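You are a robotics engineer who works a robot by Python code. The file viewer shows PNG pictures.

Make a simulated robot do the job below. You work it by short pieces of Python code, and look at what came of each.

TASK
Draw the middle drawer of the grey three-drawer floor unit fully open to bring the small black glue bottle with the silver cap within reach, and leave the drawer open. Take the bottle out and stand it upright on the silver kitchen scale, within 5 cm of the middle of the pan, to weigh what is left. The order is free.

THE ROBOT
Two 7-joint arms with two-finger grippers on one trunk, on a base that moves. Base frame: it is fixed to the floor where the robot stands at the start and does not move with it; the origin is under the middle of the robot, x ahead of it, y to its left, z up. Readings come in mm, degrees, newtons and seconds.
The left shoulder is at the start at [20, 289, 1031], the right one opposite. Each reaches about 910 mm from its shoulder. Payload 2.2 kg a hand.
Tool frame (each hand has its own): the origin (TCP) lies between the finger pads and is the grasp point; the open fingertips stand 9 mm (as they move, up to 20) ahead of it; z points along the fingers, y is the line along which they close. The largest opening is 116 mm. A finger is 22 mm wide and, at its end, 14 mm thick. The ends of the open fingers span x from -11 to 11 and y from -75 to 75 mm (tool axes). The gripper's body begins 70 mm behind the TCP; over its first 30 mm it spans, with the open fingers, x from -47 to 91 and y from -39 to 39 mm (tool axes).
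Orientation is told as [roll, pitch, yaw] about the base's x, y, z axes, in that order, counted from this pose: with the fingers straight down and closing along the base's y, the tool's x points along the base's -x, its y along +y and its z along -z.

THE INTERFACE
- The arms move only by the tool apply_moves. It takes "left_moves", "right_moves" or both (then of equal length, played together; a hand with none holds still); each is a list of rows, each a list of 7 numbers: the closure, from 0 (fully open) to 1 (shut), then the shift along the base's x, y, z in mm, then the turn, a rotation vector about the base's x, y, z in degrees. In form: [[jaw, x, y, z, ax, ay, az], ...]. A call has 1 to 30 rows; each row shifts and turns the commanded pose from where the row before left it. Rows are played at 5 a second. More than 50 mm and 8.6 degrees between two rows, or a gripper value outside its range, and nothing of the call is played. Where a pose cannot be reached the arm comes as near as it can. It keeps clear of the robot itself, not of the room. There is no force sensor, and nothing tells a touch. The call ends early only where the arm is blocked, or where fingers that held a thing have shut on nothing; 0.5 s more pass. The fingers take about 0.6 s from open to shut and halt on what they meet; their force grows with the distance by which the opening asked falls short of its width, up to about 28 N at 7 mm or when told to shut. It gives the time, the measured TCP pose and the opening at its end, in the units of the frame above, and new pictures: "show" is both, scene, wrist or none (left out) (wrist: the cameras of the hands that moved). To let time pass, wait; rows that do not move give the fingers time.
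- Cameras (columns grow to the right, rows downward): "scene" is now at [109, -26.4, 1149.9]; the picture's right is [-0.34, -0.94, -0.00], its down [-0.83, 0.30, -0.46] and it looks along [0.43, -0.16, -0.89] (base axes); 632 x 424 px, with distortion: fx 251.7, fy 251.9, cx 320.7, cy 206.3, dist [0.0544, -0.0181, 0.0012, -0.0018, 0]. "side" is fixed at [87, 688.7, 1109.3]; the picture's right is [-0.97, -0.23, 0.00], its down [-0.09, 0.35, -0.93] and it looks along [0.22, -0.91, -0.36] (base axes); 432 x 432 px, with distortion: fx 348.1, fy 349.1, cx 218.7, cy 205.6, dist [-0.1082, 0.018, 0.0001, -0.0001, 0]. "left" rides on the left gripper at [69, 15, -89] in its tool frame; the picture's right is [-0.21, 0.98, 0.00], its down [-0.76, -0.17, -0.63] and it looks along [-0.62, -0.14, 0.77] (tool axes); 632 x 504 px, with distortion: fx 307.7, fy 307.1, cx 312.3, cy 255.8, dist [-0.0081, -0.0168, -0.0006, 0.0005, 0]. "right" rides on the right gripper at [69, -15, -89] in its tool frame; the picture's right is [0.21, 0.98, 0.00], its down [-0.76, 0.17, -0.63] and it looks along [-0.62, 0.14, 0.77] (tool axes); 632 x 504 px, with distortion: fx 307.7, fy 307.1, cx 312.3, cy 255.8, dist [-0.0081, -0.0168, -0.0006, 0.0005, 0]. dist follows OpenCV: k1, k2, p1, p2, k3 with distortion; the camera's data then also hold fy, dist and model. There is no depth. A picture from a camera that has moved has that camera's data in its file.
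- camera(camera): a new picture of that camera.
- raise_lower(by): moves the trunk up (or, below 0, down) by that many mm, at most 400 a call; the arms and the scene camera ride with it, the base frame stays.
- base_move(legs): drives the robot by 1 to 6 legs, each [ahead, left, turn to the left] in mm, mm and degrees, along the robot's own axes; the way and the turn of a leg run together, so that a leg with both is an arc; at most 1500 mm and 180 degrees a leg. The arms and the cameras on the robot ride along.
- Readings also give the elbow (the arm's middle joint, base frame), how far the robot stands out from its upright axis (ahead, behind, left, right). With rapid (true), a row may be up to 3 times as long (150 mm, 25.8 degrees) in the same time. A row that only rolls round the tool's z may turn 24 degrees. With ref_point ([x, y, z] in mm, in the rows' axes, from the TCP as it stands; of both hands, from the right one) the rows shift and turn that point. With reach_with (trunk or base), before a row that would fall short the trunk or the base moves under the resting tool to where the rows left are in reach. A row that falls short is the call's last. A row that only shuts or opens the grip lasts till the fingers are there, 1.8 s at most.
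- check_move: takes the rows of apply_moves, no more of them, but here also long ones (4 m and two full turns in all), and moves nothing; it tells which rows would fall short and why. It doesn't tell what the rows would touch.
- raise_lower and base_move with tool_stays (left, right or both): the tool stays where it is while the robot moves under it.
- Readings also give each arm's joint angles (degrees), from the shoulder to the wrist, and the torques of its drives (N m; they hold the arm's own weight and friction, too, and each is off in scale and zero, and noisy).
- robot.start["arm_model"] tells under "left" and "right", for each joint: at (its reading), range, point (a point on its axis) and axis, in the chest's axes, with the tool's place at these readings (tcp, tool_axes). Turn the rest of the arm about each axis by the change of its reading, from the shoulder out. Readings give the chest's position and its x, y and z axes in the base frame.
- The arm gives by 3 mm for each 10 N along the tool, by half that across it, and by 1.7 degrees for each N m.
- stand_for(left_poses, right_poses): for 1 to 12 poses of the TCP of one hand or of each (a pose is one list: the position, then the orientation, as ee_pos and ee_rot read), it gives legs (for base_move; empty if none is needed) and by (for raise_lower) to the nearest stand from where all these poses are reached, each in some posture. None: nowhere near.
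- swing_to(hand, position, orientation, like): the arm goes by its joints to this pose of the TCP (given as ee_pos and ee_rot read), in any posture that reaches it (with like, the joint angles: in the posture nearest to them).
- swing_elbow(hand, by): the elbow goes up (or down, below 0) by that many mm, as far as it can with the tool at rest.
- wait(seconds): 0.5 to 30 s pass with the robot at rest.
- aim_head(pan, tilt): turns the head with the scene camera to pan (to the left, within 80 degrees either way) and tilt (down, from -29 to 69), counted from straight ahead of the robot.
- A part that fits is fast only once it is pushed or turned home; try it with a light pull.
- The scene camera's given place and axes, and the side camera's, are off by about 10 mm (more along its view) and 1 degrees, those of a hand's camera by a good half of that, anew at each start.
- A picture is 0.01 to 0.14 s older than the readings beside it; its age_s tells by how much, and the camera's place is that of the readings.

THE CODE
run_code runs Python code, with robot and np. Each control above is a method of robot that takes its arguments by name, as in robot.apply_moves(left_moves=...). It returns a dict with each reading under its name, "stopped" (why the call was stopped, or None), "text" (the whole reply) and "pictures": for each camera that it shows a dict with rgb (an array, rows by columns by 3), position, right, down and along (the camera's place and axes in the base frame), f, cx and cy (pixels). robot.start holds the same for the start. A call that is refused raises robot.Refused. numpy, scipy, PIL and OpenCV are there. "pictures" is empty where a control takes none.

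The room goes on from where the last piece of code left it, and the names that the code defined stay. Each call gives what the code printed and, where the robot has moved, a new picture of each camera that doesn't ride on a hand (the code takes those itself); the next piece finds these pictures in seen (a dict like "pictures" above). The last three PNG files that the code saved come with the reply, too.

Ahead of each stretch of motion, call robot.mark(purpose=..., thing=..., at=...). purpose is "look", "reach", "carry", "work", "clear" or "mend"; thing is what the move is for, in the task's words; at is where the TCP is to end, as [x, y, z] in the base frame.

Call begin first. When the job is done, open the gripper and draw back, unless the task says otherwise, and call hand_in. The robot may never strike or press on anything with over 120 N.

Request:
begin()

```text
The code runs in /workdir/runs/start0.
time_s: 0.0
left_ee_pos: [510.5, 19.5, 1018.2]
left_ee_rot: [0.0, 0.0, -0.1]
left_grip_width: 114.3
left_joint angles: [145.8, -9.3, 33.4, 76.2, -12.2, -70.5, 36.9]
left_joint torques: [19.67, 7.09, 1.62, -7.78, 0.03, -0.05, 0.02]
left_elbow: [240.6, 214.8, 1312.3]
right_ee_pos: [391.3, -381.8, 978.5]
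right_ee_rot: [0.2, 0.0, 0.0]
right_grip_width: 114.5
right_joint angles: [168.6, 1.0, -14.8, 118.9, 2.5, -49.7, -16.3]
right_joint torques: [13.12, -2.32, 0.11, -6.89, -0.02, -0.07, 0.03]
right_elbow: [123.4, -304.8, 1381.2]
trunk travel left (down, up): [-174.0, 316.0]
robot x, y, heading: [-1.9, -3.7, 0.1]
stands out: [566.0, 298.0, 353.0, 457.0]
chest position: [3.3, -2.4, 1029.8]
chest axes: [[1.0, 0.0, -0.0035], [0.0, 1.0, 0.0017], [0.0035, -0.0017, 1.0]]
head pan, tilt: [-20.1, 62.3]
at 0 s; pictures: scene, side
```

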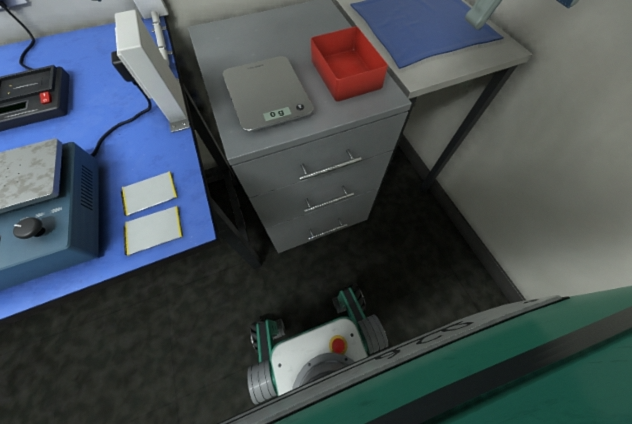

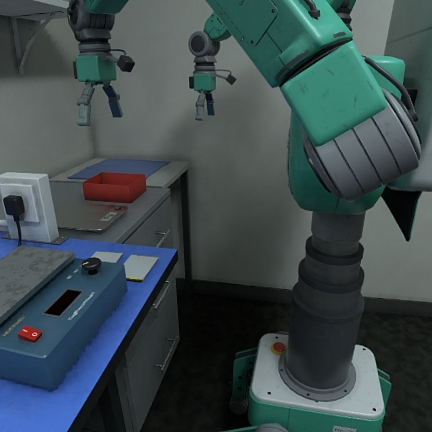

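```python
import cv2, json
from PIL import Image
s=robot.start
print(s.keys())
for k,v in s.items():
    if k not in('pictures','text'): print(k,v)
for k,p in s['pictures'].items():
    print(k,{a:b for a,b in p.items() if a!='rgb'})
def save(p,name,scale=2,crop=None):
    im=p['rgb'] if isinstance(p,dict) else p
    im=np.asarray(im).astype(np.uint8)
    if crop is not None:
        x0,y0,x1,y1=crop; im=im[y0:y1,x0:x1]
    im=cv2.resize(im,None,fx=scale,fy=scale,interpolation=cv2.INTER_CUBIC)
    Image.fromarray(im).save(name)
save(s['pictures']['scene'],'a.png',4,(170,0,450,280))
save(s['pictures']['side'],'b.png',3,(0,130,260,432))
```

```text
dict_keys(['stopped', 'text', 'time_s', 'left_ee_pos', 'left_ee_rot', 'left_grip_width', 'left_joint angles', 'left_joint torques', 'left_elbow', 'right_ee_pos', 'right_ee_rot', 'right_grip_width', 'right_joint angles', 'right_joint torques', 'right_elbow', 'trunk travel left (down, up)', 'robot x, y, heading', 'stands out', 'chest position', 'chest axes', 'head pan, tilt', 'pictures', 'arm_model'])
stopped None
time_s 0.0
left_ee_pos [510.5, 19.5, 1018.2]
left_ee_rot [0.0, 0.0, -0.1]
left_grip_width 114.3
left_joint angles [145.8, -9.3, 33.4, 76.2, -12.2, -70.5, 36.9]
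left_joint torques [19.67, 7.09, 1.62, -7.78, 0.03, -0.05, 0.02]
left_elbow [240.6, 214.8, 1312.3]
right_ee_pos [391.3, -381.8, 978.5]
right_ee_rot [0.2, 0.0, 0.0]
right_grip_width 114.5
right_joint angles [168.6, 1.0, -14.8, 118.9, 2.5, -49.7, -16.3]
right_joint torques [13.12, -2.32, 0.11, -6.89, -0.02, -0.07, 0.03]
right_elbow [123.4, -304.8, 1381.2]
trunk travel left (down, up) [-174.0, 316.0]
robot x, y, heading [-1.9, -3.7, 0.1]
stands out [566.0, 298.0, 353.0, 457.0]
chest position [3.3, -2.4, 1029.8]
chest axes [[1.0, 0.0, -0.0035], [0.0, 1.0, 0.0017], [0.0035, -0.0017, 1.0]]
head pan, tilt [-20.1, 62.3]
arm_model {'left': {'at': [145.84, -9.25, 33.42, 76.19, -12.22, -70.48, 36.94], 'range': [[-66.0, 170.0], [-23.0, 147.0], [-147.0, 147.0], [2.0, 144.0], [-164.0, 164.0], [-115.0, 115.0], [-172.0, 172.0]], 'point': [[16.4, 217.4, 0.7], [16.4, 290.3, 0.6], [76.6, 272.9, 90.0], [237.2, 215.3, 281.8], [330.4, 153.6, 275.5], [503.1, 24.1, 200.6], [503.5, 24.0, 145.6]], 'axis': [[0.0, -1.0, 0.0017], [-0.8294, 0.001, 0.5586], [-0.5514, 0.1594, -0.8189], [0.5317, 0.8235, -0.1978], [-0.7559, 0.5668, 0.3278], [-0.6005, -0.7996, -0.0022], [-0.0068, 0.0023, 1.0]], 'slides': [False, False, False, False, False, False, False], 'tcp': [504.5, 23.6, -7.0], 'tool_axes': [[-1.0, -0.0005, -0.0068], [-0.0005, 1.0, -0.0023], [0.0068, -0.0023, -1.0]]}, 'right': {'at': [168.6, 1.04, -14.77, 118.9, 2.53, -49.67, -16.28], 'range': [[-66.0, 170.0], [-23.0, 147.0], [-147.0, 147.0], [2.0, 144.0], [-164.0, 164.0], [-115.0, 115.0], [-172.0, 172.0]], 'point': [[16.4, -213.9, 1.5], [16.4, -286.8, 1.6], [37.6, -288.6, 108.7], [116.7, -300.8, 352.6], [215.5, -328.3, 307.5], [383.6, -377.5, 160.8], [383.9, -377.6, 105.8]], 'axis': [[0.0, -1.0, 0.0017], [0.9809, -0.0003, -0.1943], [0.1943, -0.0165,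 0.9808], [0.2535, 0.9667, -0.034], [0.7357, -0.2155, -0.6421], [-0.281, -0.9597, 0.0001], [0.0064, -0.002, -1.0]], 'slides': [False, False, False, False, False, False, False], 'tcp': [384.9, -377.9, -46.8], 'tool_axes': [[-1.0, 0.0006, -0.0064], [0.0006, 1.0, -0.002], [0.0064, -0.002, -1.0]]}}
scene {'position': array([ 109. ,  -26.4, 1149.9]), 'right': array([-3.433e-01, -9.392e-01, -4.000e-04]), 'down': array([-0.8331,  0.3047, -0.4615]), 'along': array([ 0.4336, -0.1581, -0.8871]), 'f': 251.7, 'cx': 320.7, 'cy': 206.3, 'fy': 251.9, 'dist': array([ 0.0544, -0.0181,  0.0012, -0.0018,  0.    ]), 'model': 'radial', 'age_s': 0.102}
right {'position': array([ 322.8, -396.9, 1067.9]), 'right': array([-0.2118,  0.9773,  0.0023]), 'down': array([0.7573, 0.1626, 0.6325]), 'along': array([ 0.6178,  0.1356, -0.7745]), 'f': 307.7, 'cx': 312.3, 'cy': 255.8, 'fy': 307.1, 'dist': array([-0.0081, -0.0168, -0.0006,  0.0005,  0.    ]), 'model': 'radial', 'age_s': 0.085}
left {'position': array([ 442.2,   36.5, 1109.3]), 'right': array([0.2141, 0.9768, 0.0019]), 'down': array([ 0.7571, -0.1671,  0.6315]), 'along': array([ 0.6172, -0.1338, -0.7754]), 'f': 307.7, 'cx': 312.3, 'cy': 255.8, 'fy': 307.1, 'dist': array([-0.0081, -0.0168, -0.0006,  0.0005,  0.    ]), 'model': 'radial', 'age_s': 0.075}
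side {'position': array([  87. ,  688.7, 1109.3]), 'right': array([-0.9723, -0.2337,  0.    ]), 'down': array([-0.0851,  0.3542, -0.9313]), 'along': array([ 0.2176, -0.9055, -0.3642]), 'f': 348.1, 'cx': 218.7, 'cy': 205.6, 'fy': 349.1, 'dist': array([-1.082e-01,  1.800e-02,  1.000e-04, -1.000e-04,  0.000e+00]), 'model': 'radial', 'age_s': 0.068}
at 0 s; pictures: a.png, b.png
```

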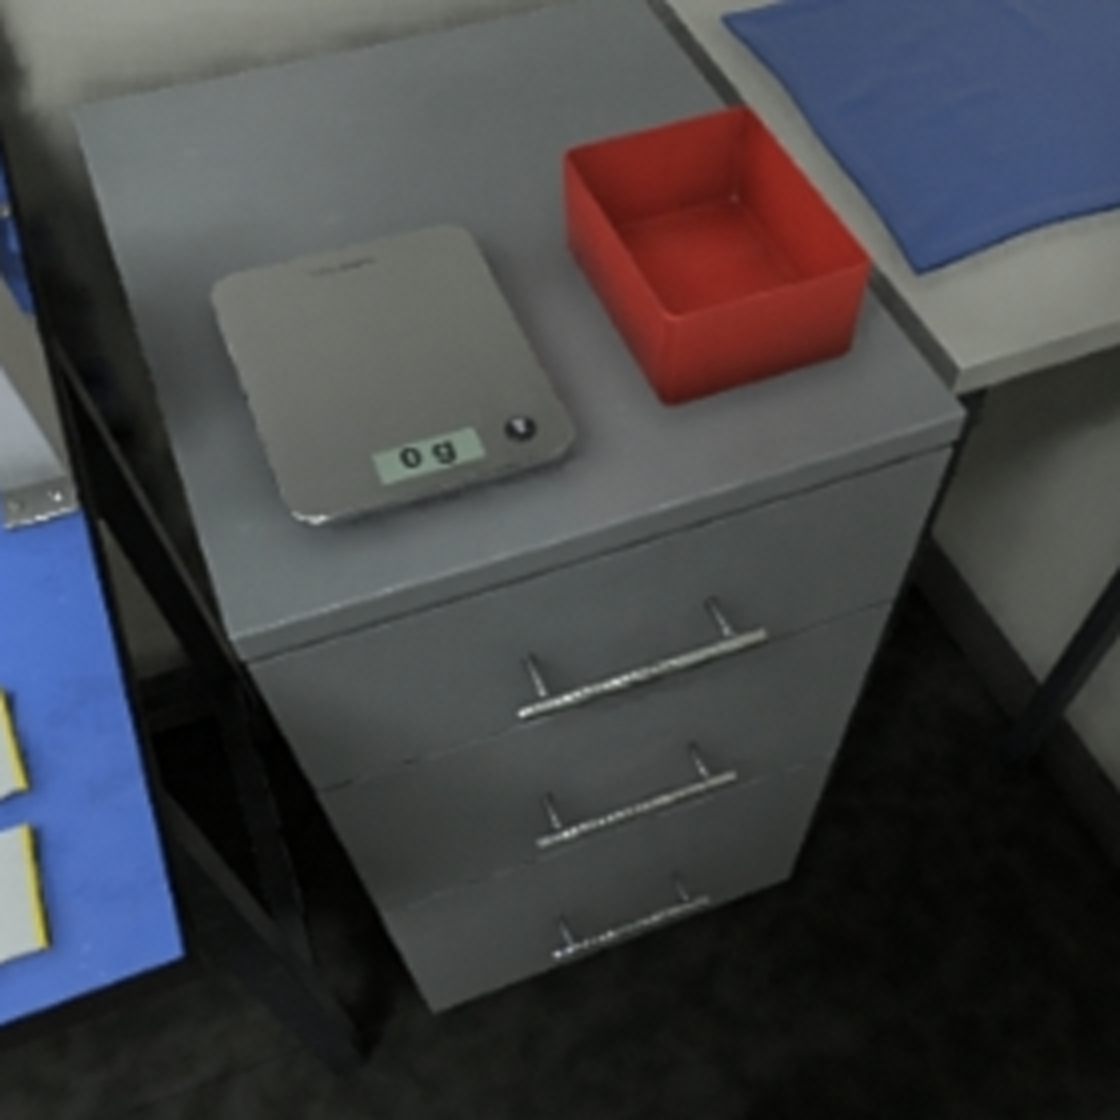

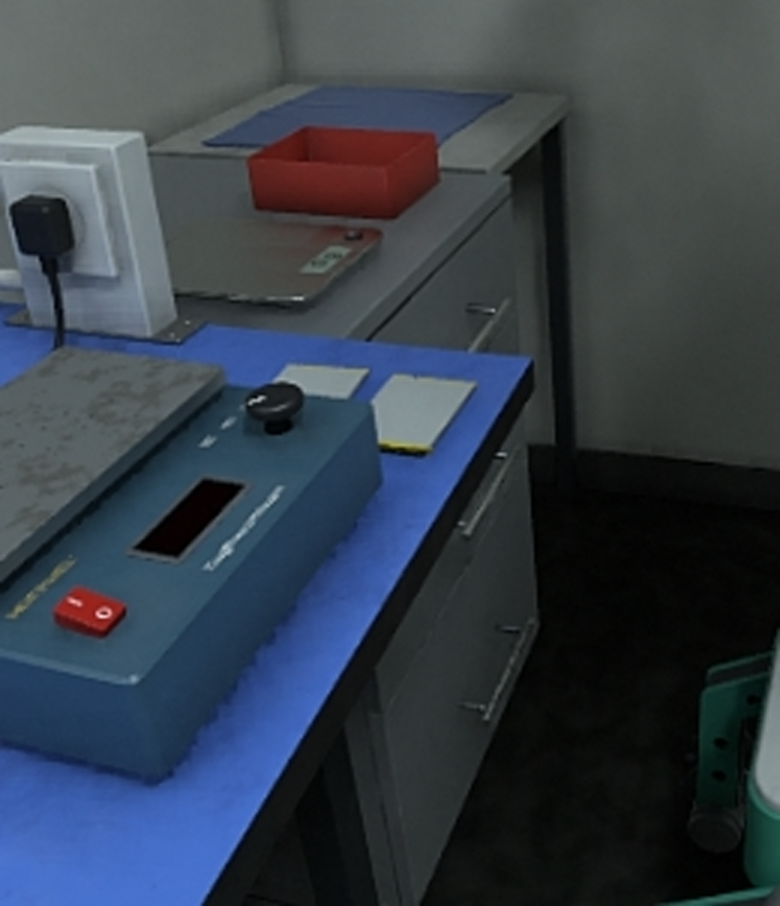

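```python
P0=s['pictures']
save(P0['left'],'a.png',2)
save(P0['right'],'b.png',2)
def K(p): return np.array([[p['f'],0,p['cx']],[0,p.get('fy',p['f']),p['cy']],[0,0,1]])
def ray(p,u,v):
    n=cv2.undistortPoints(np.array([[[u,v]]],float),K(p),np.array(p['dist'],float))[0,0]
    d=n[0]*np.array(p['right'])+n[1]*np.array(p['down'])+np.array(p['along'])
    return np.array(p['position'],float),d/np.linalg.norm(d)
def onplane(p,u,v,val,ax=2):
    o,d=ray(p,u,v); return o+d*(val-o[ax])/d[ax]
def tri(*obs):
    A=np.zeros((3,3));b=np.zeros(3);rs=[ray(*o) for o in obs]
    for o,d in rs:
        M=np.eye(3)-np.outer(d,d);A+=M;b+=M@o
    x=np.linalg.solve(A,b)
    return x.round(1),[round(float(np.linalg.norm(np.cross(x-o,d))),1) for o,d in rs]
def proj(p,X):
    X=np.atleast_2d(np.array(X,float))-p['position']
    C=np.stack([X@p['right'],X@p['down'],X@p['along']],1)
    return cv2.projectPoints(C,np.zeros(3),np.zeros(3),K(p),np.array(p['dist'],float))[0][:,0]
def uc(x,y,scale,x0=0,y0=0): return ((x+.5)/scale-.5+x0,(y+.5)/scale-.5+y0)
sc=P0['scene'];sd=P0['side']
A=lambda x,y:(sc,)+uc(x,y,4,170,0)
B=lambda x,y:(sd,)+uc(x,y,3,0,130)
print('top front right corner',tri(A(964,410),B(510,176)))
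print('mid handle left end',tri(A(538,843),B(465,535)))
print('mid handle right end',tri(A(735,775),B(510,456)))
print('bot handle left end',tri(A(553,955),B(486,720)))
print('bot handle right end',tri(A(710,900),B(530,622)))
print('top handle right end',tri(A(766,634),B(508,299)))
print('scale btn',tri(A(520,428),B(353,235)))
print('scale FL',tri(A(310,521),B(300,300)))
print('blue table corner',tri(A(184,955),B(533,358)))
print('floor right corner',tri(A(790,877),B(538,628)))
print('red front left top',tri(A(670,319),B(398,160)))
```

```text
top front right corner (array([ 527.7, -415.8,  710.9]), [6.1, 6.1])
mid handle left end (array([468.8, -98.7, 439.5]), [7.4, 7.4])
mid handle right end (array([ 488.3, -279.3,  413. ]), [9.7, 9.7])
bot handle left end (array([467.1, -99.2, 185.1]), [5.7, 5.7])
bot handle right end (array([ 476.9, -276.6,  168.3]), [8.1, 8.1])
top handle right end (array([ 476.1, -270.8,  620.8]), [9.3, 9.3])
scale btn (array([ 584.4, -145.1,  734.1]), [6.9, 6.9])
scale FL (array([562.7, -13.2, 727.4]), [7.7, 7.7])
blue table corner (array([313. ,  86.1, 758.6]), [8.2, 8.2])
floor right corner (array([ 524.3, -418.3,   22. ]), [7.3, 7.3])
red front left top (array([ 578.4, -235.2,  783.3]), [5.1, 5.1])
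at 0 s; pictures: a.png, b.png
```

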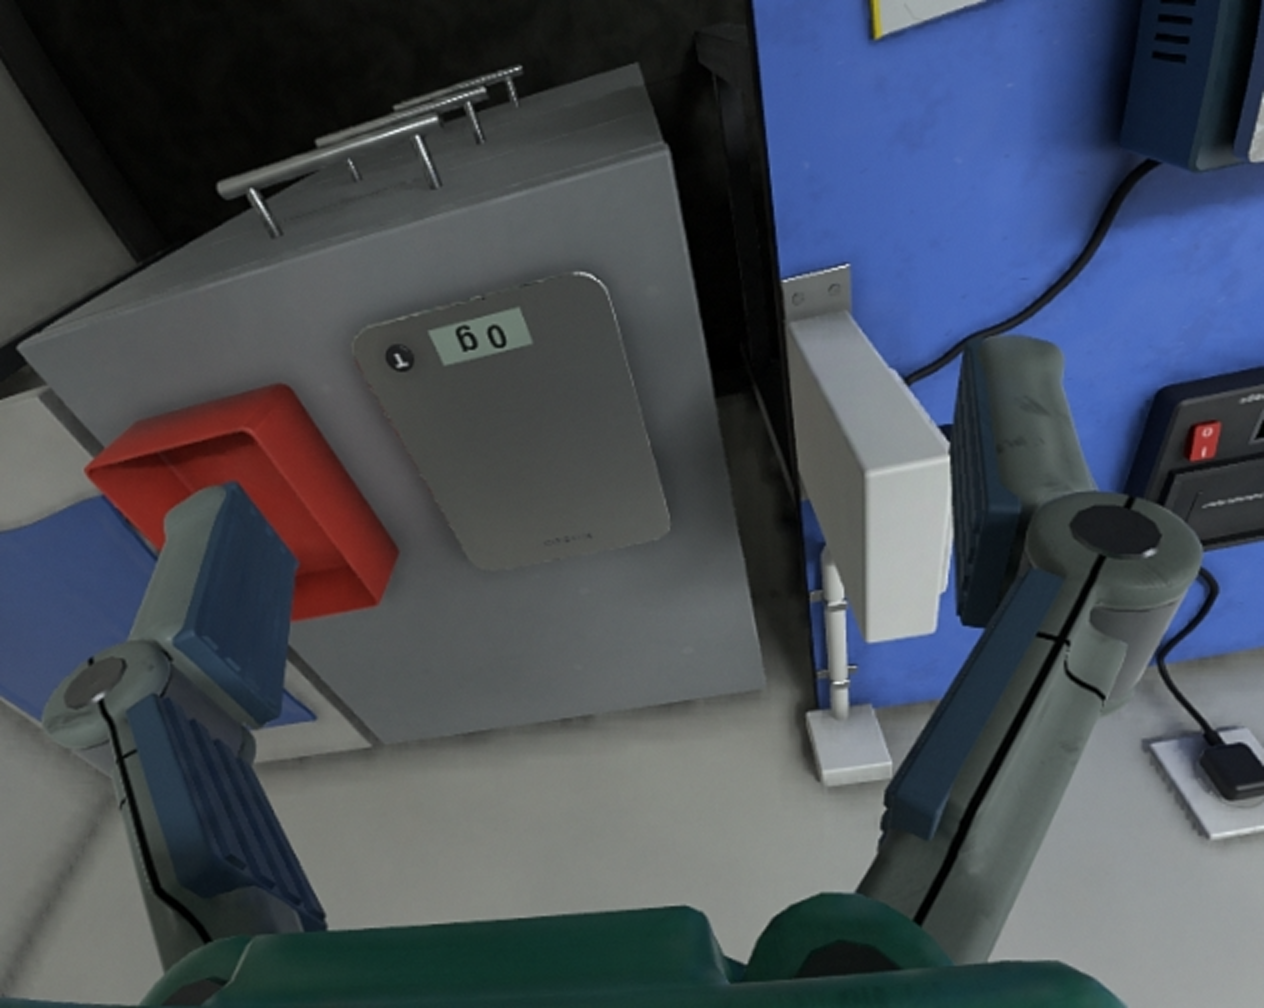

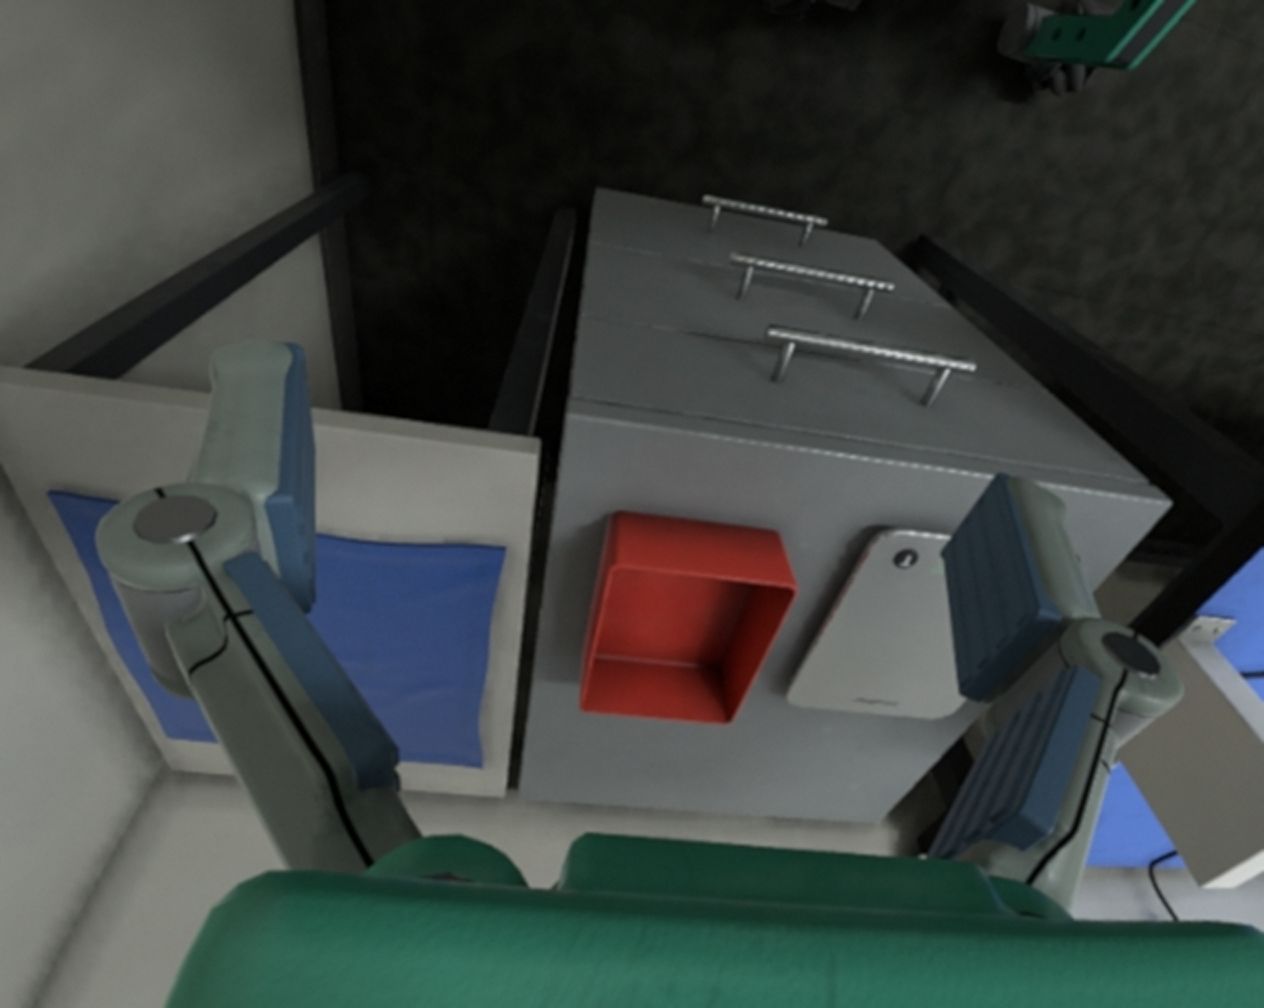

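```python
L=lambda x,y:(P0['left'],)+uc(x,y,2)
R=lambda x,y:(P0['right'],)+uc(x,y,2)
pts={
'top FR':[A(964,410),B(510,176),L(19,346),R(567,414)],
'top FL':[A(232,642),L(667,146),R(1171,503)],
'top BL':[A(73,110),L(765,686),R(882,822)],
'midL':[A(538,843),B(465,535),L(486,93),R(893,288)],
'midR':[A(735,775),L(317,143),R(732,259)],
'botL':[A(553,955),B(486,720),L(522,70),R(826,222)],
'botR':[A(710,900),B(530,622),L(395,107),R(703,199)],
'topL':[A(518,714),L(438,123),R(974,368)],
'topR':[A(766,634),B(508,299),L(219,190),R(767,332)],
'btn':[A(520,428),B(353,235),L(399,357),R(905,558)],
'floorR':[A(790,877),B(538,628),R(597,188)],
'floorL':[A(437,1012),L(638,64),R(876,240)],
'redFLtop':[A(670,319),B(398,160),L(252,429),R(795,586)],
'redFRtop':[A(868,262),B(436,134),L(87,470),R(610,567)],
}
for k,v in pts.items():
    print(k,tri(*v), tri(*[o for o in v if o[0] is P0['left'] or o[0] is P0['right']]) if sum(o[0] is P0['left'] or o[0] is P0['right'] for o in v)==2 else '')
from scipy.optimize import least_squares
from scipy.spatial.transform import Rotation as Rot
names=['scene','side','left','right']
def adj(p,d):
    q=dict(p);Rm=Rot.from_rotvec(np.radians(d[3:])).as_matrix()
    q['position']=p['position']+d[:3]
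    for a in('right','down','along'): q[a]=Rm@p[a]
    return q
X0=np.array([tri(*v)[0] for v in pts.values()])
def res(x):
    D=x[:24].reshape(4,6);X=x[24:].reshape(-1,3);r=[]
    cams={id(P0[n]):adj(P0[n],D[i]) for i,n in enumerate(names)}
    for j,v in enumerate(pts.values()):
        for p,u,w in v: r+=list((proj(cams[id(p)],X[j])[0]-[u,w])/0.7)
    sg=np.array([[7]*3+[.7]*3]*2+[[4]*3+[.4]*3]*2)
    return np.r_[r,(D/sg).ravel()]
o=least_squares(res,np.r_[np.zeros(24),X0.ravel()],loss='soft_l1')
D=o.x[:24].reshape(4,6);print(D.round(2),o.cost)
XP=dict(zip(pts,o.x[24:].reshape(-1,3).round(1)))
for k in XP:print(k,XP[k])
C0={n:adj(P0[n],D[i]) for i,n in enumerate(names)}
```

```text
top FR (array([ 518.6, -396. ,  724.7]), [12.1, 6.0, 2.3, 8.3]) (array([ 518. , -389.9,  734.2]), [1.6, 1.6])
top FL (array([501.3,  47.2, 718.7]), [8.5, 1.5, 7.3]) (array([503.1,  47. , 726. ]), [1.5, 1.5])
top BL (array([987.4,  59.5, 736. ]), [7.5, 4.5, 3.2]) (array([990.2,  62.2, 738.1]), [0.3, 0.3])
midL (array([468.5, -93.7, 448.1]), [11.9, 4.2, 1.9, 9.0]) (array([470. , -93.4, 462.6]), [2.4, 2.4])
midR (array([ 469.8, -261.2,  454.5]), [12.6, 0.0, 12.7]) (array([ 473.8, -257.2,  467.1]), [4.9, 4.9])
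botL (array([467.6, -94.3, 194.4]), [10.4, 2.4, 2.4, 10.5]) (array([469.4, -94.1, 212.9]), [4.6, 4.6])
botR (array([ 472.8, -262.9,  189.2]), [14.5, 6.4, 6.2, 14.7]) (array([ 473.4, -258. ,  217.8]), [7.7, 7.7])
topL (array([466.8, -94.3, 630.6]), [10.4, 3.6, 8.3]) (array([470. , -93.7, 640.4]), [0.6, 0.6])
topR (array([ 473. , -261. ,  631.5]), [14.1, 6.6, 2.5, 9.0]) (array([ 474. , -257.7,  643.1]), [2.2, 2.2])
btn (array([ 577.9, -138.3,  742.3]), [10.2, 6.4, 2.0, 5.8]) (array([ 575.7, -137. ,  749.8]), [0.3, 0.3])
floorR (array([ 521.4, -400.6,   44.1]), [16.0, 3.1, 13.3]) 
floorL (array([498.2,  40.8,  59.2]), [12.0, 3.9, 11.1]) (array([501.6,  42.9,  69.7]), [5.3, 5.3])
redFLtop (array([ 580.3, -230.5,  786.4]), [9.9, 2.3, 5.9, 4.9]) (array([ 584.4, -226.4,  788.2]), [0.6, 0.6])
redFRtop (array([ 589.1, -353.3,  783.3]), [11.4, 5.4, 2.8, 7.9]) (array([ 587.6, -348.3,  791.6]), [0.7, 0.7])
[[15.75  0.04  3.08  0.5   0.02  0.5 ]
 [ 0.67 -0.96 -3.53 -0.17 -0.16 -0.05]
 [-0.4   2.35 -3.07  0.12 -0.4   0.25]
 [-2.17 -1.91  3.29  0.15  0.34 -0.29]] 24.202081859877147
top FR [ 522.2 -391.9  725.2]
top FL [504.   50.7 724.3]
top BL [1003.9   68.1  731.3]
midL [471.7 -89.3 453.3]
midR [ 475.8 -256.1  454.3]
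botL [471.1 -89.8 200.8]
botR [ 476.1 -257.2  195.6]
topL [471.3 -89.4 635. ]
topR [ 476.3 -256.2  634.4]
btn [ 579.1 -133.8  745.7]
floorR [ 522.5 -393.    54.3]
floorL [504.   48.5  57. ]
redFLtop [ 587.8 -224.9  784.2]
redFRtop [ 592.8 -349.2  784.4]
at 0 s; pictures: none, as the robot has not moved
```

```python
def gam(p,g=0.6):
    im=p['rgb'] if isinstance(p,dict) else p
    return (255*(np.asarray(im)/255.)**g).astype(np.uint8)
save(gam(sd),'a.png',2.5)
save(gam(sc),'b.png',2)
n_in=np.array([np.cos(np.radians(2.1)),np.sin(np.radians(2.1)),0]); t_l=np.array([-n_in[1],n_in[0],0])
F0=(XP['top FR']+XP['top FL'])/2
def onpl(p,u,v,P,n):
    o,d=ray(p,u,v);return (o+d*((P-o)@n)/(d@n)).round(1)
for nm,xy in dict(seam0=(246,662),seam1=(322,790),seam2=(392,910),seam1R=(893,602),seam2R=(830,760)).items():
    print(nm,onpl(C0['scene'],*A(*xy)[1:],F0,n_in))
for xy in [(428,178),(524,298),(400,140)]:
    print('wall/floor',onplane(C0['scene'],*xy,0).round())
for xy in [(200,295),(430,318)]:
    print('wall/floor side',onplane(C0['side'],*xy,0).round())
print('estop',tri((C0['scene'],338,345),(C0['side'],279,347)))
for xy in [(349,335),(600,265),(676,535),(478,575)]:
    print('scale corner',onplane(C0['left'],*L(*xy)[1:],744).round())
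for xy in [(207,280),(463,218),(583,450),(295,530)]:
    print('scale corner sc',onplane(C0['scene'],*A(*xy)[1:],744).round())
print('blue corner',tri((C0['scene'],)+A(184,955)[1:],(C0['side'],)+B(533,358)[1:]))
print('socket top',tri((C0['left'],)+L(948,456)[1:],(C0['side'],)+B(122,140)[1:]))
```

```text
seam0 [505.   49.2 704.8]
seam1 [505.2  45.3 560.6]
seam2 [505.4  40.1 346.2]
seam1R [ 521.2 -391.   556.4]
seam2R [ 521.  -386.8  331.3]
wall/floor [ 654. -820.    0.]
wall/floor [ -11. -878.    0.]
wall/floor [ 944. -804.    0.]
wall/floor side [ 546. -790.    0.]
wall/floor side [-617. -838.    0.]
estop (array([ 98.3, -57.2, 412.3]), [0.3, 0.3])
scale corner [ 559. -159.  744.]
scale corner [551.   3. 744.]
scale corner [766.  12. 744.]
scale corner [ 775. -156.  744.]
scale corner sc [768.  10. 744.]
scale corner sc [ 775. -157.  744.]
scale corner sc [ 553. -162.  744.]
scale corner sc [549.   2. 744.]
blue corner (array([318.8,  89.4, 763.8]), [0.8, 0.8])
socket top (array([594. , 130.5, 915.3]), [1.1, 1.1])
at 0 s; pictures: a.png, b.png
```

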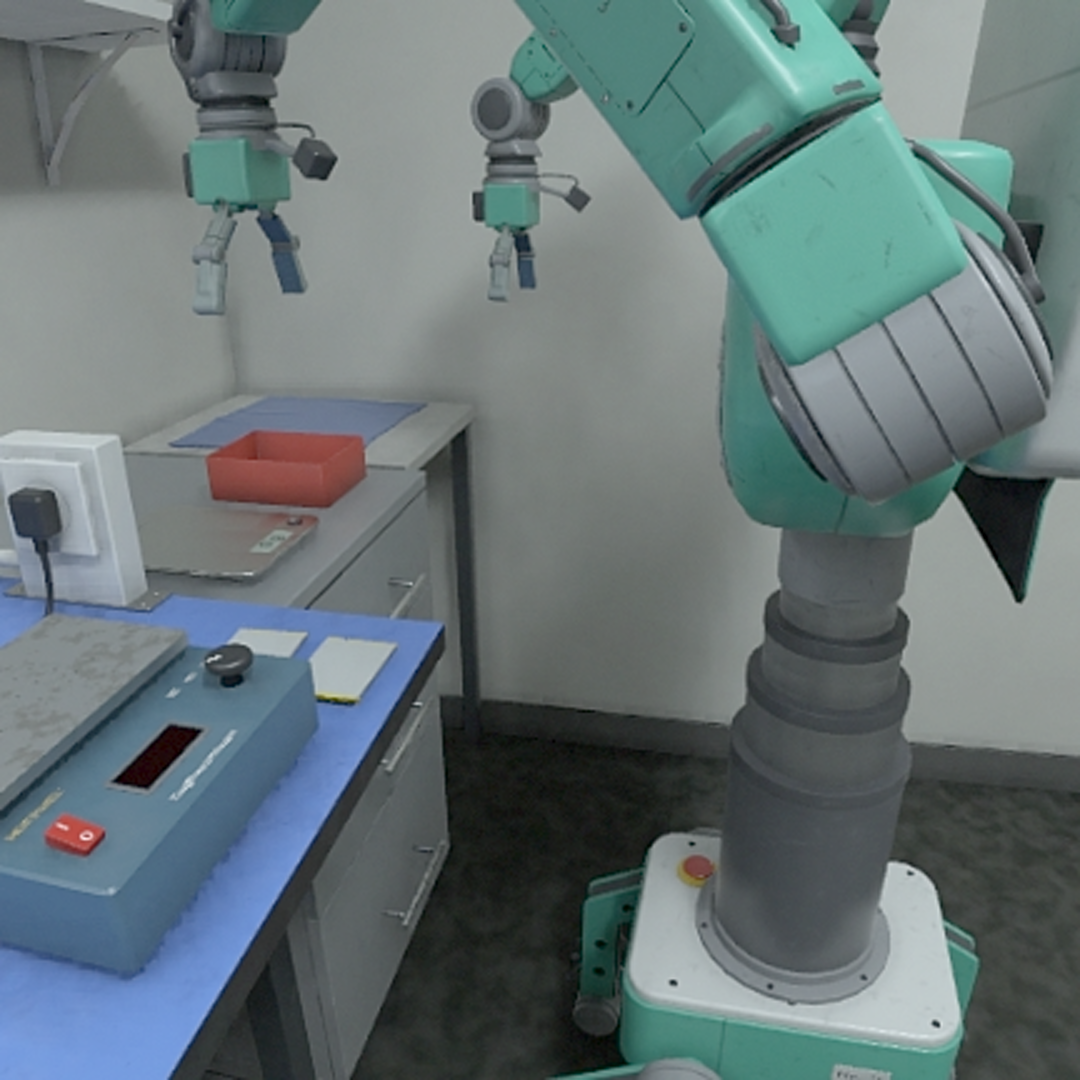

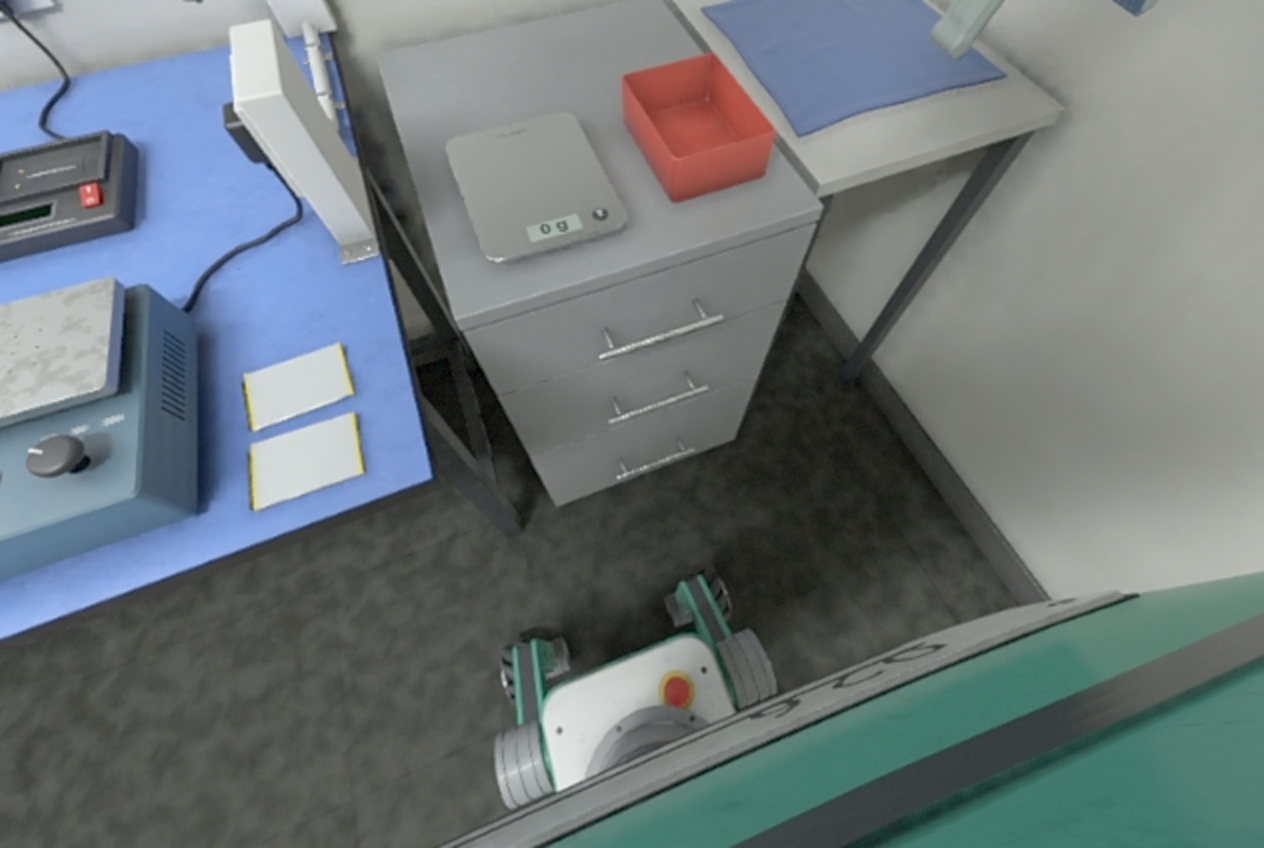

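```python
R0=np.diag([-1.,1,-1])
def rpy2R(r): return Rot.from_euler('xyz',r,degrees=True).as_matrix()@R0
def R2rpy(Rm): return Rot.from_matrix(Rm@R0.T).as_euler('xyz',degrees=True)
def Rz(a): return Rot.from_euler('z',a,degrees=True).as_matrix()
def Rhandle(a,sgn,yaw=2.0):
    a=np.radians(a);z=np.array([np.cos(a),0,-np.sin(a)]);x=np.array([0,sgn,0.]);return Rz(yaw)@np.stack([x,np.cross(z,x),z],1)
def longrow(j,p0,Ra,p1,Rb):
    return [float(j)]+list(map(float,np.array(p1)-p0))+list(map(float,Rot.from_matrix(Rb@Ra.T).as_rotvec(degrees=True)))
H=(XP['midL']+XP['midR'])/2
print(H)
p0=np.array(s['right_ee_pos']);Ra=rpy2R(s['right_ee_rot'])
for base in [(-180,100),(-240,100)]:
  for a in (20,30):
    for sgn in (-1,1):
        Rb=Rhandle(a,sgn);off=np.array([base[0],base[1],0.])
        g=H-off;pre=g-80*Rb[:,2]
        rows=[longrow(.6,p0,Ra,pre,Rb),longrow(.6,pre,Rb,g,Rb)]+[[1]+list(-n_in*50)+[0,0,0]]*9
        r=robot.check_move(right_moves=rows)
        print(base,a,sgn,r['text'])
print(r.keys())
```

```text
[ 473.75 -172.7   453.8 ]
(-180, 100) 20 -1 every row is in reach
(-180, 100) 20 1 every row is in reach
(-180, 100) 30 -1 every row is in reach
(-180, 100) 30 1 every row is in reach
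(-240, 100) 20 -1 right hand would fall short: row 2 (row 2: the arm is stretched; short by 6.0 mm and 0.0 degrees; another posture of the arm reaches the last pose; with reach_with the robot looks for a place from which the rows are in reach)
(-240, 100) 20 1 right hand would fall short: row 2 (row 2: the arm is stretched; short by 5.0 mm and 0.0 degrees; another posture of the arm reaches the last pose; with reach_with the robot looks for a place from which the rows are in reach)
(-240, 100) 30 -1 every row is in reach
(-240, 100) 30 1 every row is in reach
dict_keys(['stopped', 'text', 'every row is in reach', 'pictures'])
at 0 s; pictures: scene, side
```

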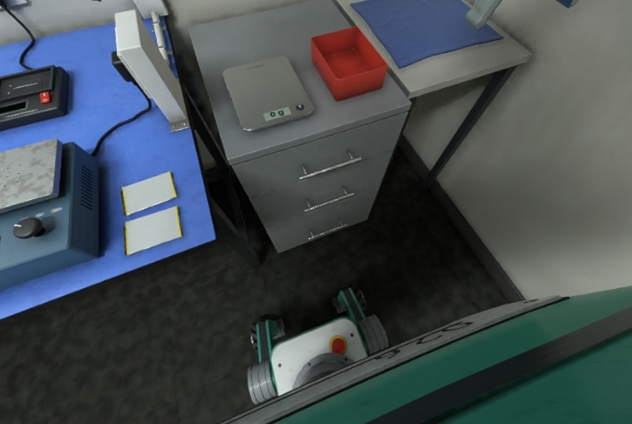

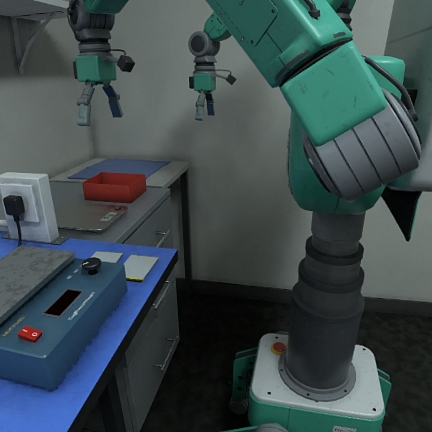

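```python
def Rtop(b,yaw=0): return rpy2R([0,-b,yaw])
print(Rtop(30))
for base in [(-180,100),(-150,120)]:
  off=np.array([base[0],base[1],0.])
  for b in (25,35,45):
    Rb=Rtop(b,5)
    g=np.array([420,-173,400])-off; up=np.array([330,-150,850])-off; pl=np.array([665,-75,800])-off
    rows=[longrow(.3,p0,Ra,g,Rb),longrow(1,g,Rb,up,Rb),longrow(1,up,Rb,pl+[0,0,50],Rb),longrow(1,pl+[0,0,50],Rb,pl,Rb)]
    print(base,b,robot.check_move(right_moves=rows)['text'])
  for a in (25,):
    for sgn in (-1,1):
        Rb=Rhandle(a,sgn)
        g=H-off;pre=g-80*Rb[:,2]
        rows=[longrow(.6,p0,Ra,pre,Rb),longrow(.6,pre,Rb,g,Rb)]+[[1]+list(-n_in*50)+[0,0,0]]*9
        print(base,a,sgn,robot.check_move(right_moves=rows)['text'])
for nm,xy,z in [('base front L',(550,690),395),('base front R',(690,635),395),('hub L',(515,727),330),('hub R',(740,632),330),('wheel L',(520,640),60),('wheel R',(700,572),60)]:
    print(nm,onplane(C0['scene'],*uc(*xy,2),z).round())
```

```text
[[-0.8660254  0.         0.5      ]
 [ 0.         1.         0.       ]
 [-0.5        0.        -0.8660254]]
(-180, 100) 25 right hand would fall short: row 3, 4 (row 3: the arm is stretched; short by 45.0 mm and 0.0 degrees; no clear posture reaches the last pose from here; it does with the base 100.0 mm ahead and 0.0 to the left; with reach_with the robot looks for a place from which the rows are in reach)
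(-180, 100) 35 right hand would fall short: row 3, 4 (row 3: the arm is stretched; short by 14.0 mm and 0.0 degrees; no clear posture reaches the last pose from here; it does with the base 100.0 mm ahead and 0.0 to the left; with reach_with the robot looks for a place from which the rows are in reach)
(-180, 100) 45 every row is in reach
(-180, 100) 25 -1 every row is in reach
(-180, 100) 25 1 every row is in reach
(-150, 120) 25 right hand would fall short: row 3, 4 (row 3: the arm is stretched; short by 13.0 mm and 0.0 degrees; no clear posture reaches the last pose from here; it does with the base 100.0 mm ahead and 0.0 to the left; it does with the tool turned by [3.0, -30.0, 0.0] degrees about the base axes; with reach_with the robot looks for a place from which the rows are in reach)
(-150, 120) 35 every row is in reach
(-150, 120) 45 every row is in reach
(-150, 120) 25 -1 every row is in reach
(-150, 120) 25 1 every row is in reach
base front L [154.  97. 395.]
base front R [152. -99. 395.]
hub L [130. 163. 330.]
hub R [ 133. -177.  330.]
wheel L [269. 186.  60.]
wheel R [ 267. -196.   60.]
at 0 s; pictures: scene, side
```

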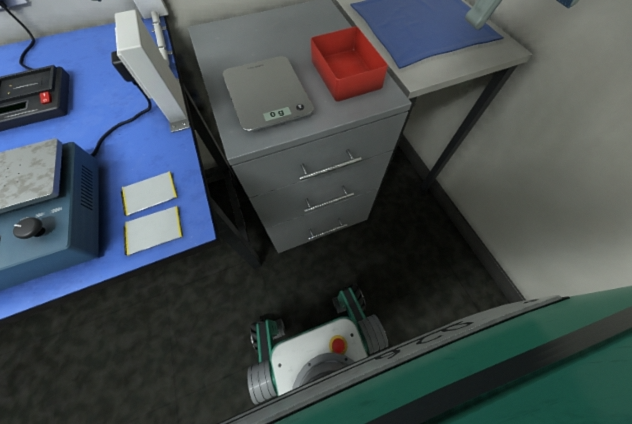

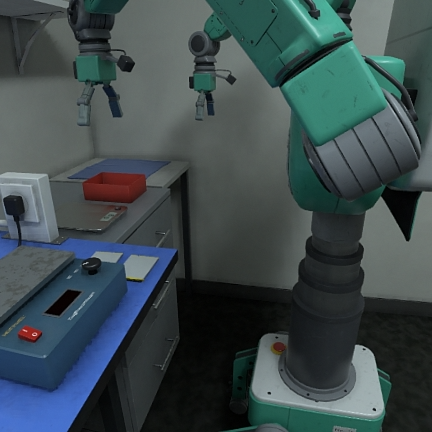

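```python
robot.mark(purpose="reach",thing="handle of the middle drawer",at=[474,-173,454])
r=robot.base_move(legs=[[-150,122,0]])
print(r['text'])
last=r
```

```text
time_s: 2.2
left_ee_pos: [364.2, 145.0, 1018.5]
left_ee_rot: [0.1, 0.1, 0.2]
left_grip_width: 114.3
left_joint angles: [145.8, -9.3, 33.4, 76.1, -12.2, -70.6, 36.9]
left_joint torques: [20.55, 7.26, 1.6, -7.38, 0.04, 0.04, 0.0]
left_elbow: [95.1, 337.9, 1310.9]
right_ee_pos: [244.8, -256.3, 978.9]
right_ee_rot: [0.0, 0.1, 0.2]
right_grip_width: 114.5
right_joint angles: [168.5, 1.1, -14.7, 118.8, 2.6, -49.7, -16.3]
right_joint torques: [13.57, -2.9, 0.14, -6.49, 0.01, -0.1, 0.05]
right_elbow: [-24.0, -179.3, 1382.6]
trunk travel left (down, up): [-174.0, 316.0]
robot x, y, heading: [-148.2, 123.5, 0.2]
stands out: [566.0, 313.0, 353.0, 456.0]
chest position: [-143.3, 121.1, 1029.9]
chest axes: [[1.0, 0.0041, -0.0036], [-0.004, 1.0, 0.0015], [0.0036, -0.0015, 1.0]]
head pan, tilt: [-20.1, 62.3]
at 2 s; pictures: scene, side
```

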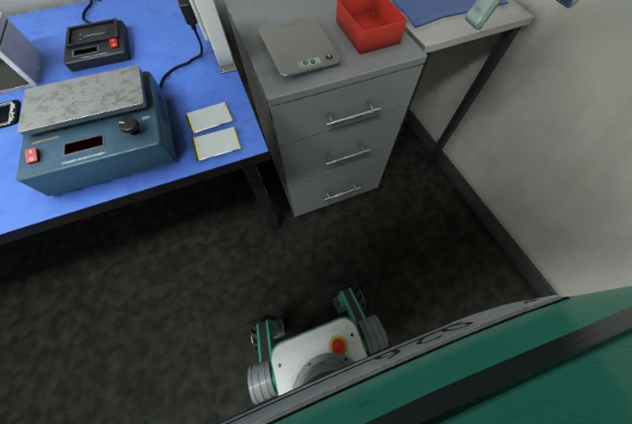

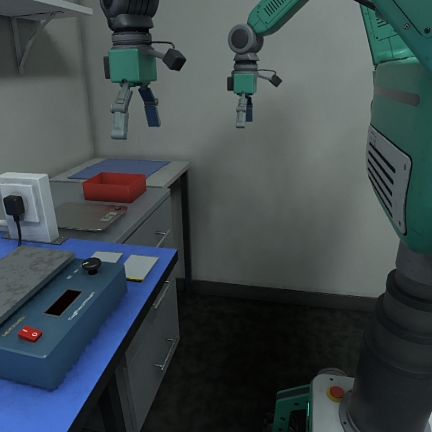

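```python
from scipy.spatial.transform import Slerp
from scipy.interpolate import PchipInterpolator
def path(p0,Ra,wps,j0,j1=None,vmm=40,vdeg=7,nmin=2):
    """wps: list of (pos,R); smooth, eased rows"""
    if j1 is None: j1=j0
    P=np.array([p0]+[w[0] for w in wps],float);Rs=Rot.from_matrix(np.array([Ra]+[w[1] for w in wps]))
    c=[0]
    for i in range(len(P)-1):
        c.append(c[-1]+max(np.linalg.norm(P[i+1]-P[i])/vmm,np.degrees((Rs[i+1]*Rs[i].inv()).magnitude())/vdeg,1e-3))
    c=np.array(c);f=PchipInterpolator(c,P);sl=Slerp(c,Rs)
    n=max(nmin,int(np.ceil(c[-1]+1.9)))
    while True:
        w=np.minimum(1,np.minimum(np.arange(1,n+1),np.arange(n,0,-1))/3.)
        u=np.clip(np.r_[0,np.cumsum(w)]/w.sum()*c[-1],0,c[-1])
        Q=f(u);RR=sl(u);dq=np.diff(Q,axis=0);dr=np.array([(RR[i+1]*RR[i].inv()).as_rotvec(degrees=True) for i in range(n)])
        if np.linalg.norm(dq,axis=1).max()<49 and np.linalg.norm(dr,axis=1).max()<8.4: break
        n+=1
    js=j0+(j1-j0)*np.minimum(1,np.arange(1,n+1)/max(1,0.7*n))
    return [[float(js[i])]+dq[i].tolist()+dr[i].tolist() for i in range(n)]
def cur(r): return np.array(r['right_ee_pos']),rpy2R(r['right_ee_rot'])
def brief(r):
    print('stopped',r['stopped'])
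    for k in ('time_s','right_ee_pos','right_ee_rot','right_grip_width','right_joint angles','right_joint torques','right_elbow','chest position','robot x, y, heading'): print(k,r.get(k))
Rh=Rhandle(25,-1)
pre=H-80*Rh[:,2]
p,Ra=cur(last)
rows=path(p,Ra,[(pre-70*Rh[:,2]+[0,-5,55],Rhandle(28,-1)),(pre,Rh)],0,0.6)
print(len(rows));ck=robot.check_move(right_moves=rows);print(ck['text'])
if ck['every row is in reach']:
    robot.mark(purpose="reach",thing="handle of the middle drawer",at=H.round().tolist())
    last=robot.apply_moves(right_moves=rows,show='both');brief(last)
    W1=last['pictures']['right'];save(gam(W1,.75),'a.png',2)
```

```text
20
every row is in reach
at 2 s; pictures: scene, side
```

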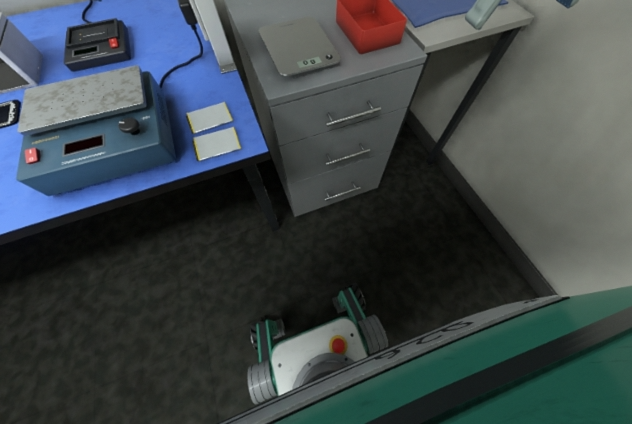

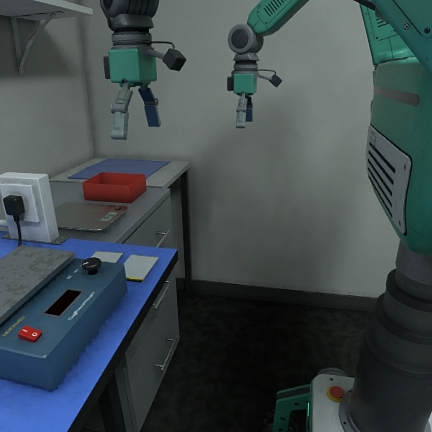

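```python
print(repr(ck['every row is in reach']))
def ok(rows):
    t=robot.check_move(right_moves=rows)['text'];print(len(rows),'rows:',t);return t.strip().startswith('every row')
if ok(rows):
    robot.mark(purpose="reach",thing="handle of the middle drawer",at=H.round().tolist())
    last=robot.apply_moves(right_moves=rows,show='both');brief(last)
    W1=last['pictures']['right'];save(gam(W1,.75),'a.png',2)
```

```text
''
20 rows: every row is in reach
stopped None
time_s 7.2
right_ee_pos [400.8, -174.0, 489.1]
right_ee_rot [-65.0, -0.2, 91.9]
right_grip_width 44.3
right_joint angles [75.5, -7.8, -12.0, 83.3, 4.0, 72.1, -78.7]
right_joint torques [21.55, -0.73, -1.17, -0.81, 0.22, 1.18, 0.03]
right_elbow [214.6, -121.8, 913.1]
chest position [-143.9, 121.6, 1031.5]
robot x, y, heading [-148.1, 123.1, 0.2]
at 7 s; pictures: scene, side, a.png
```

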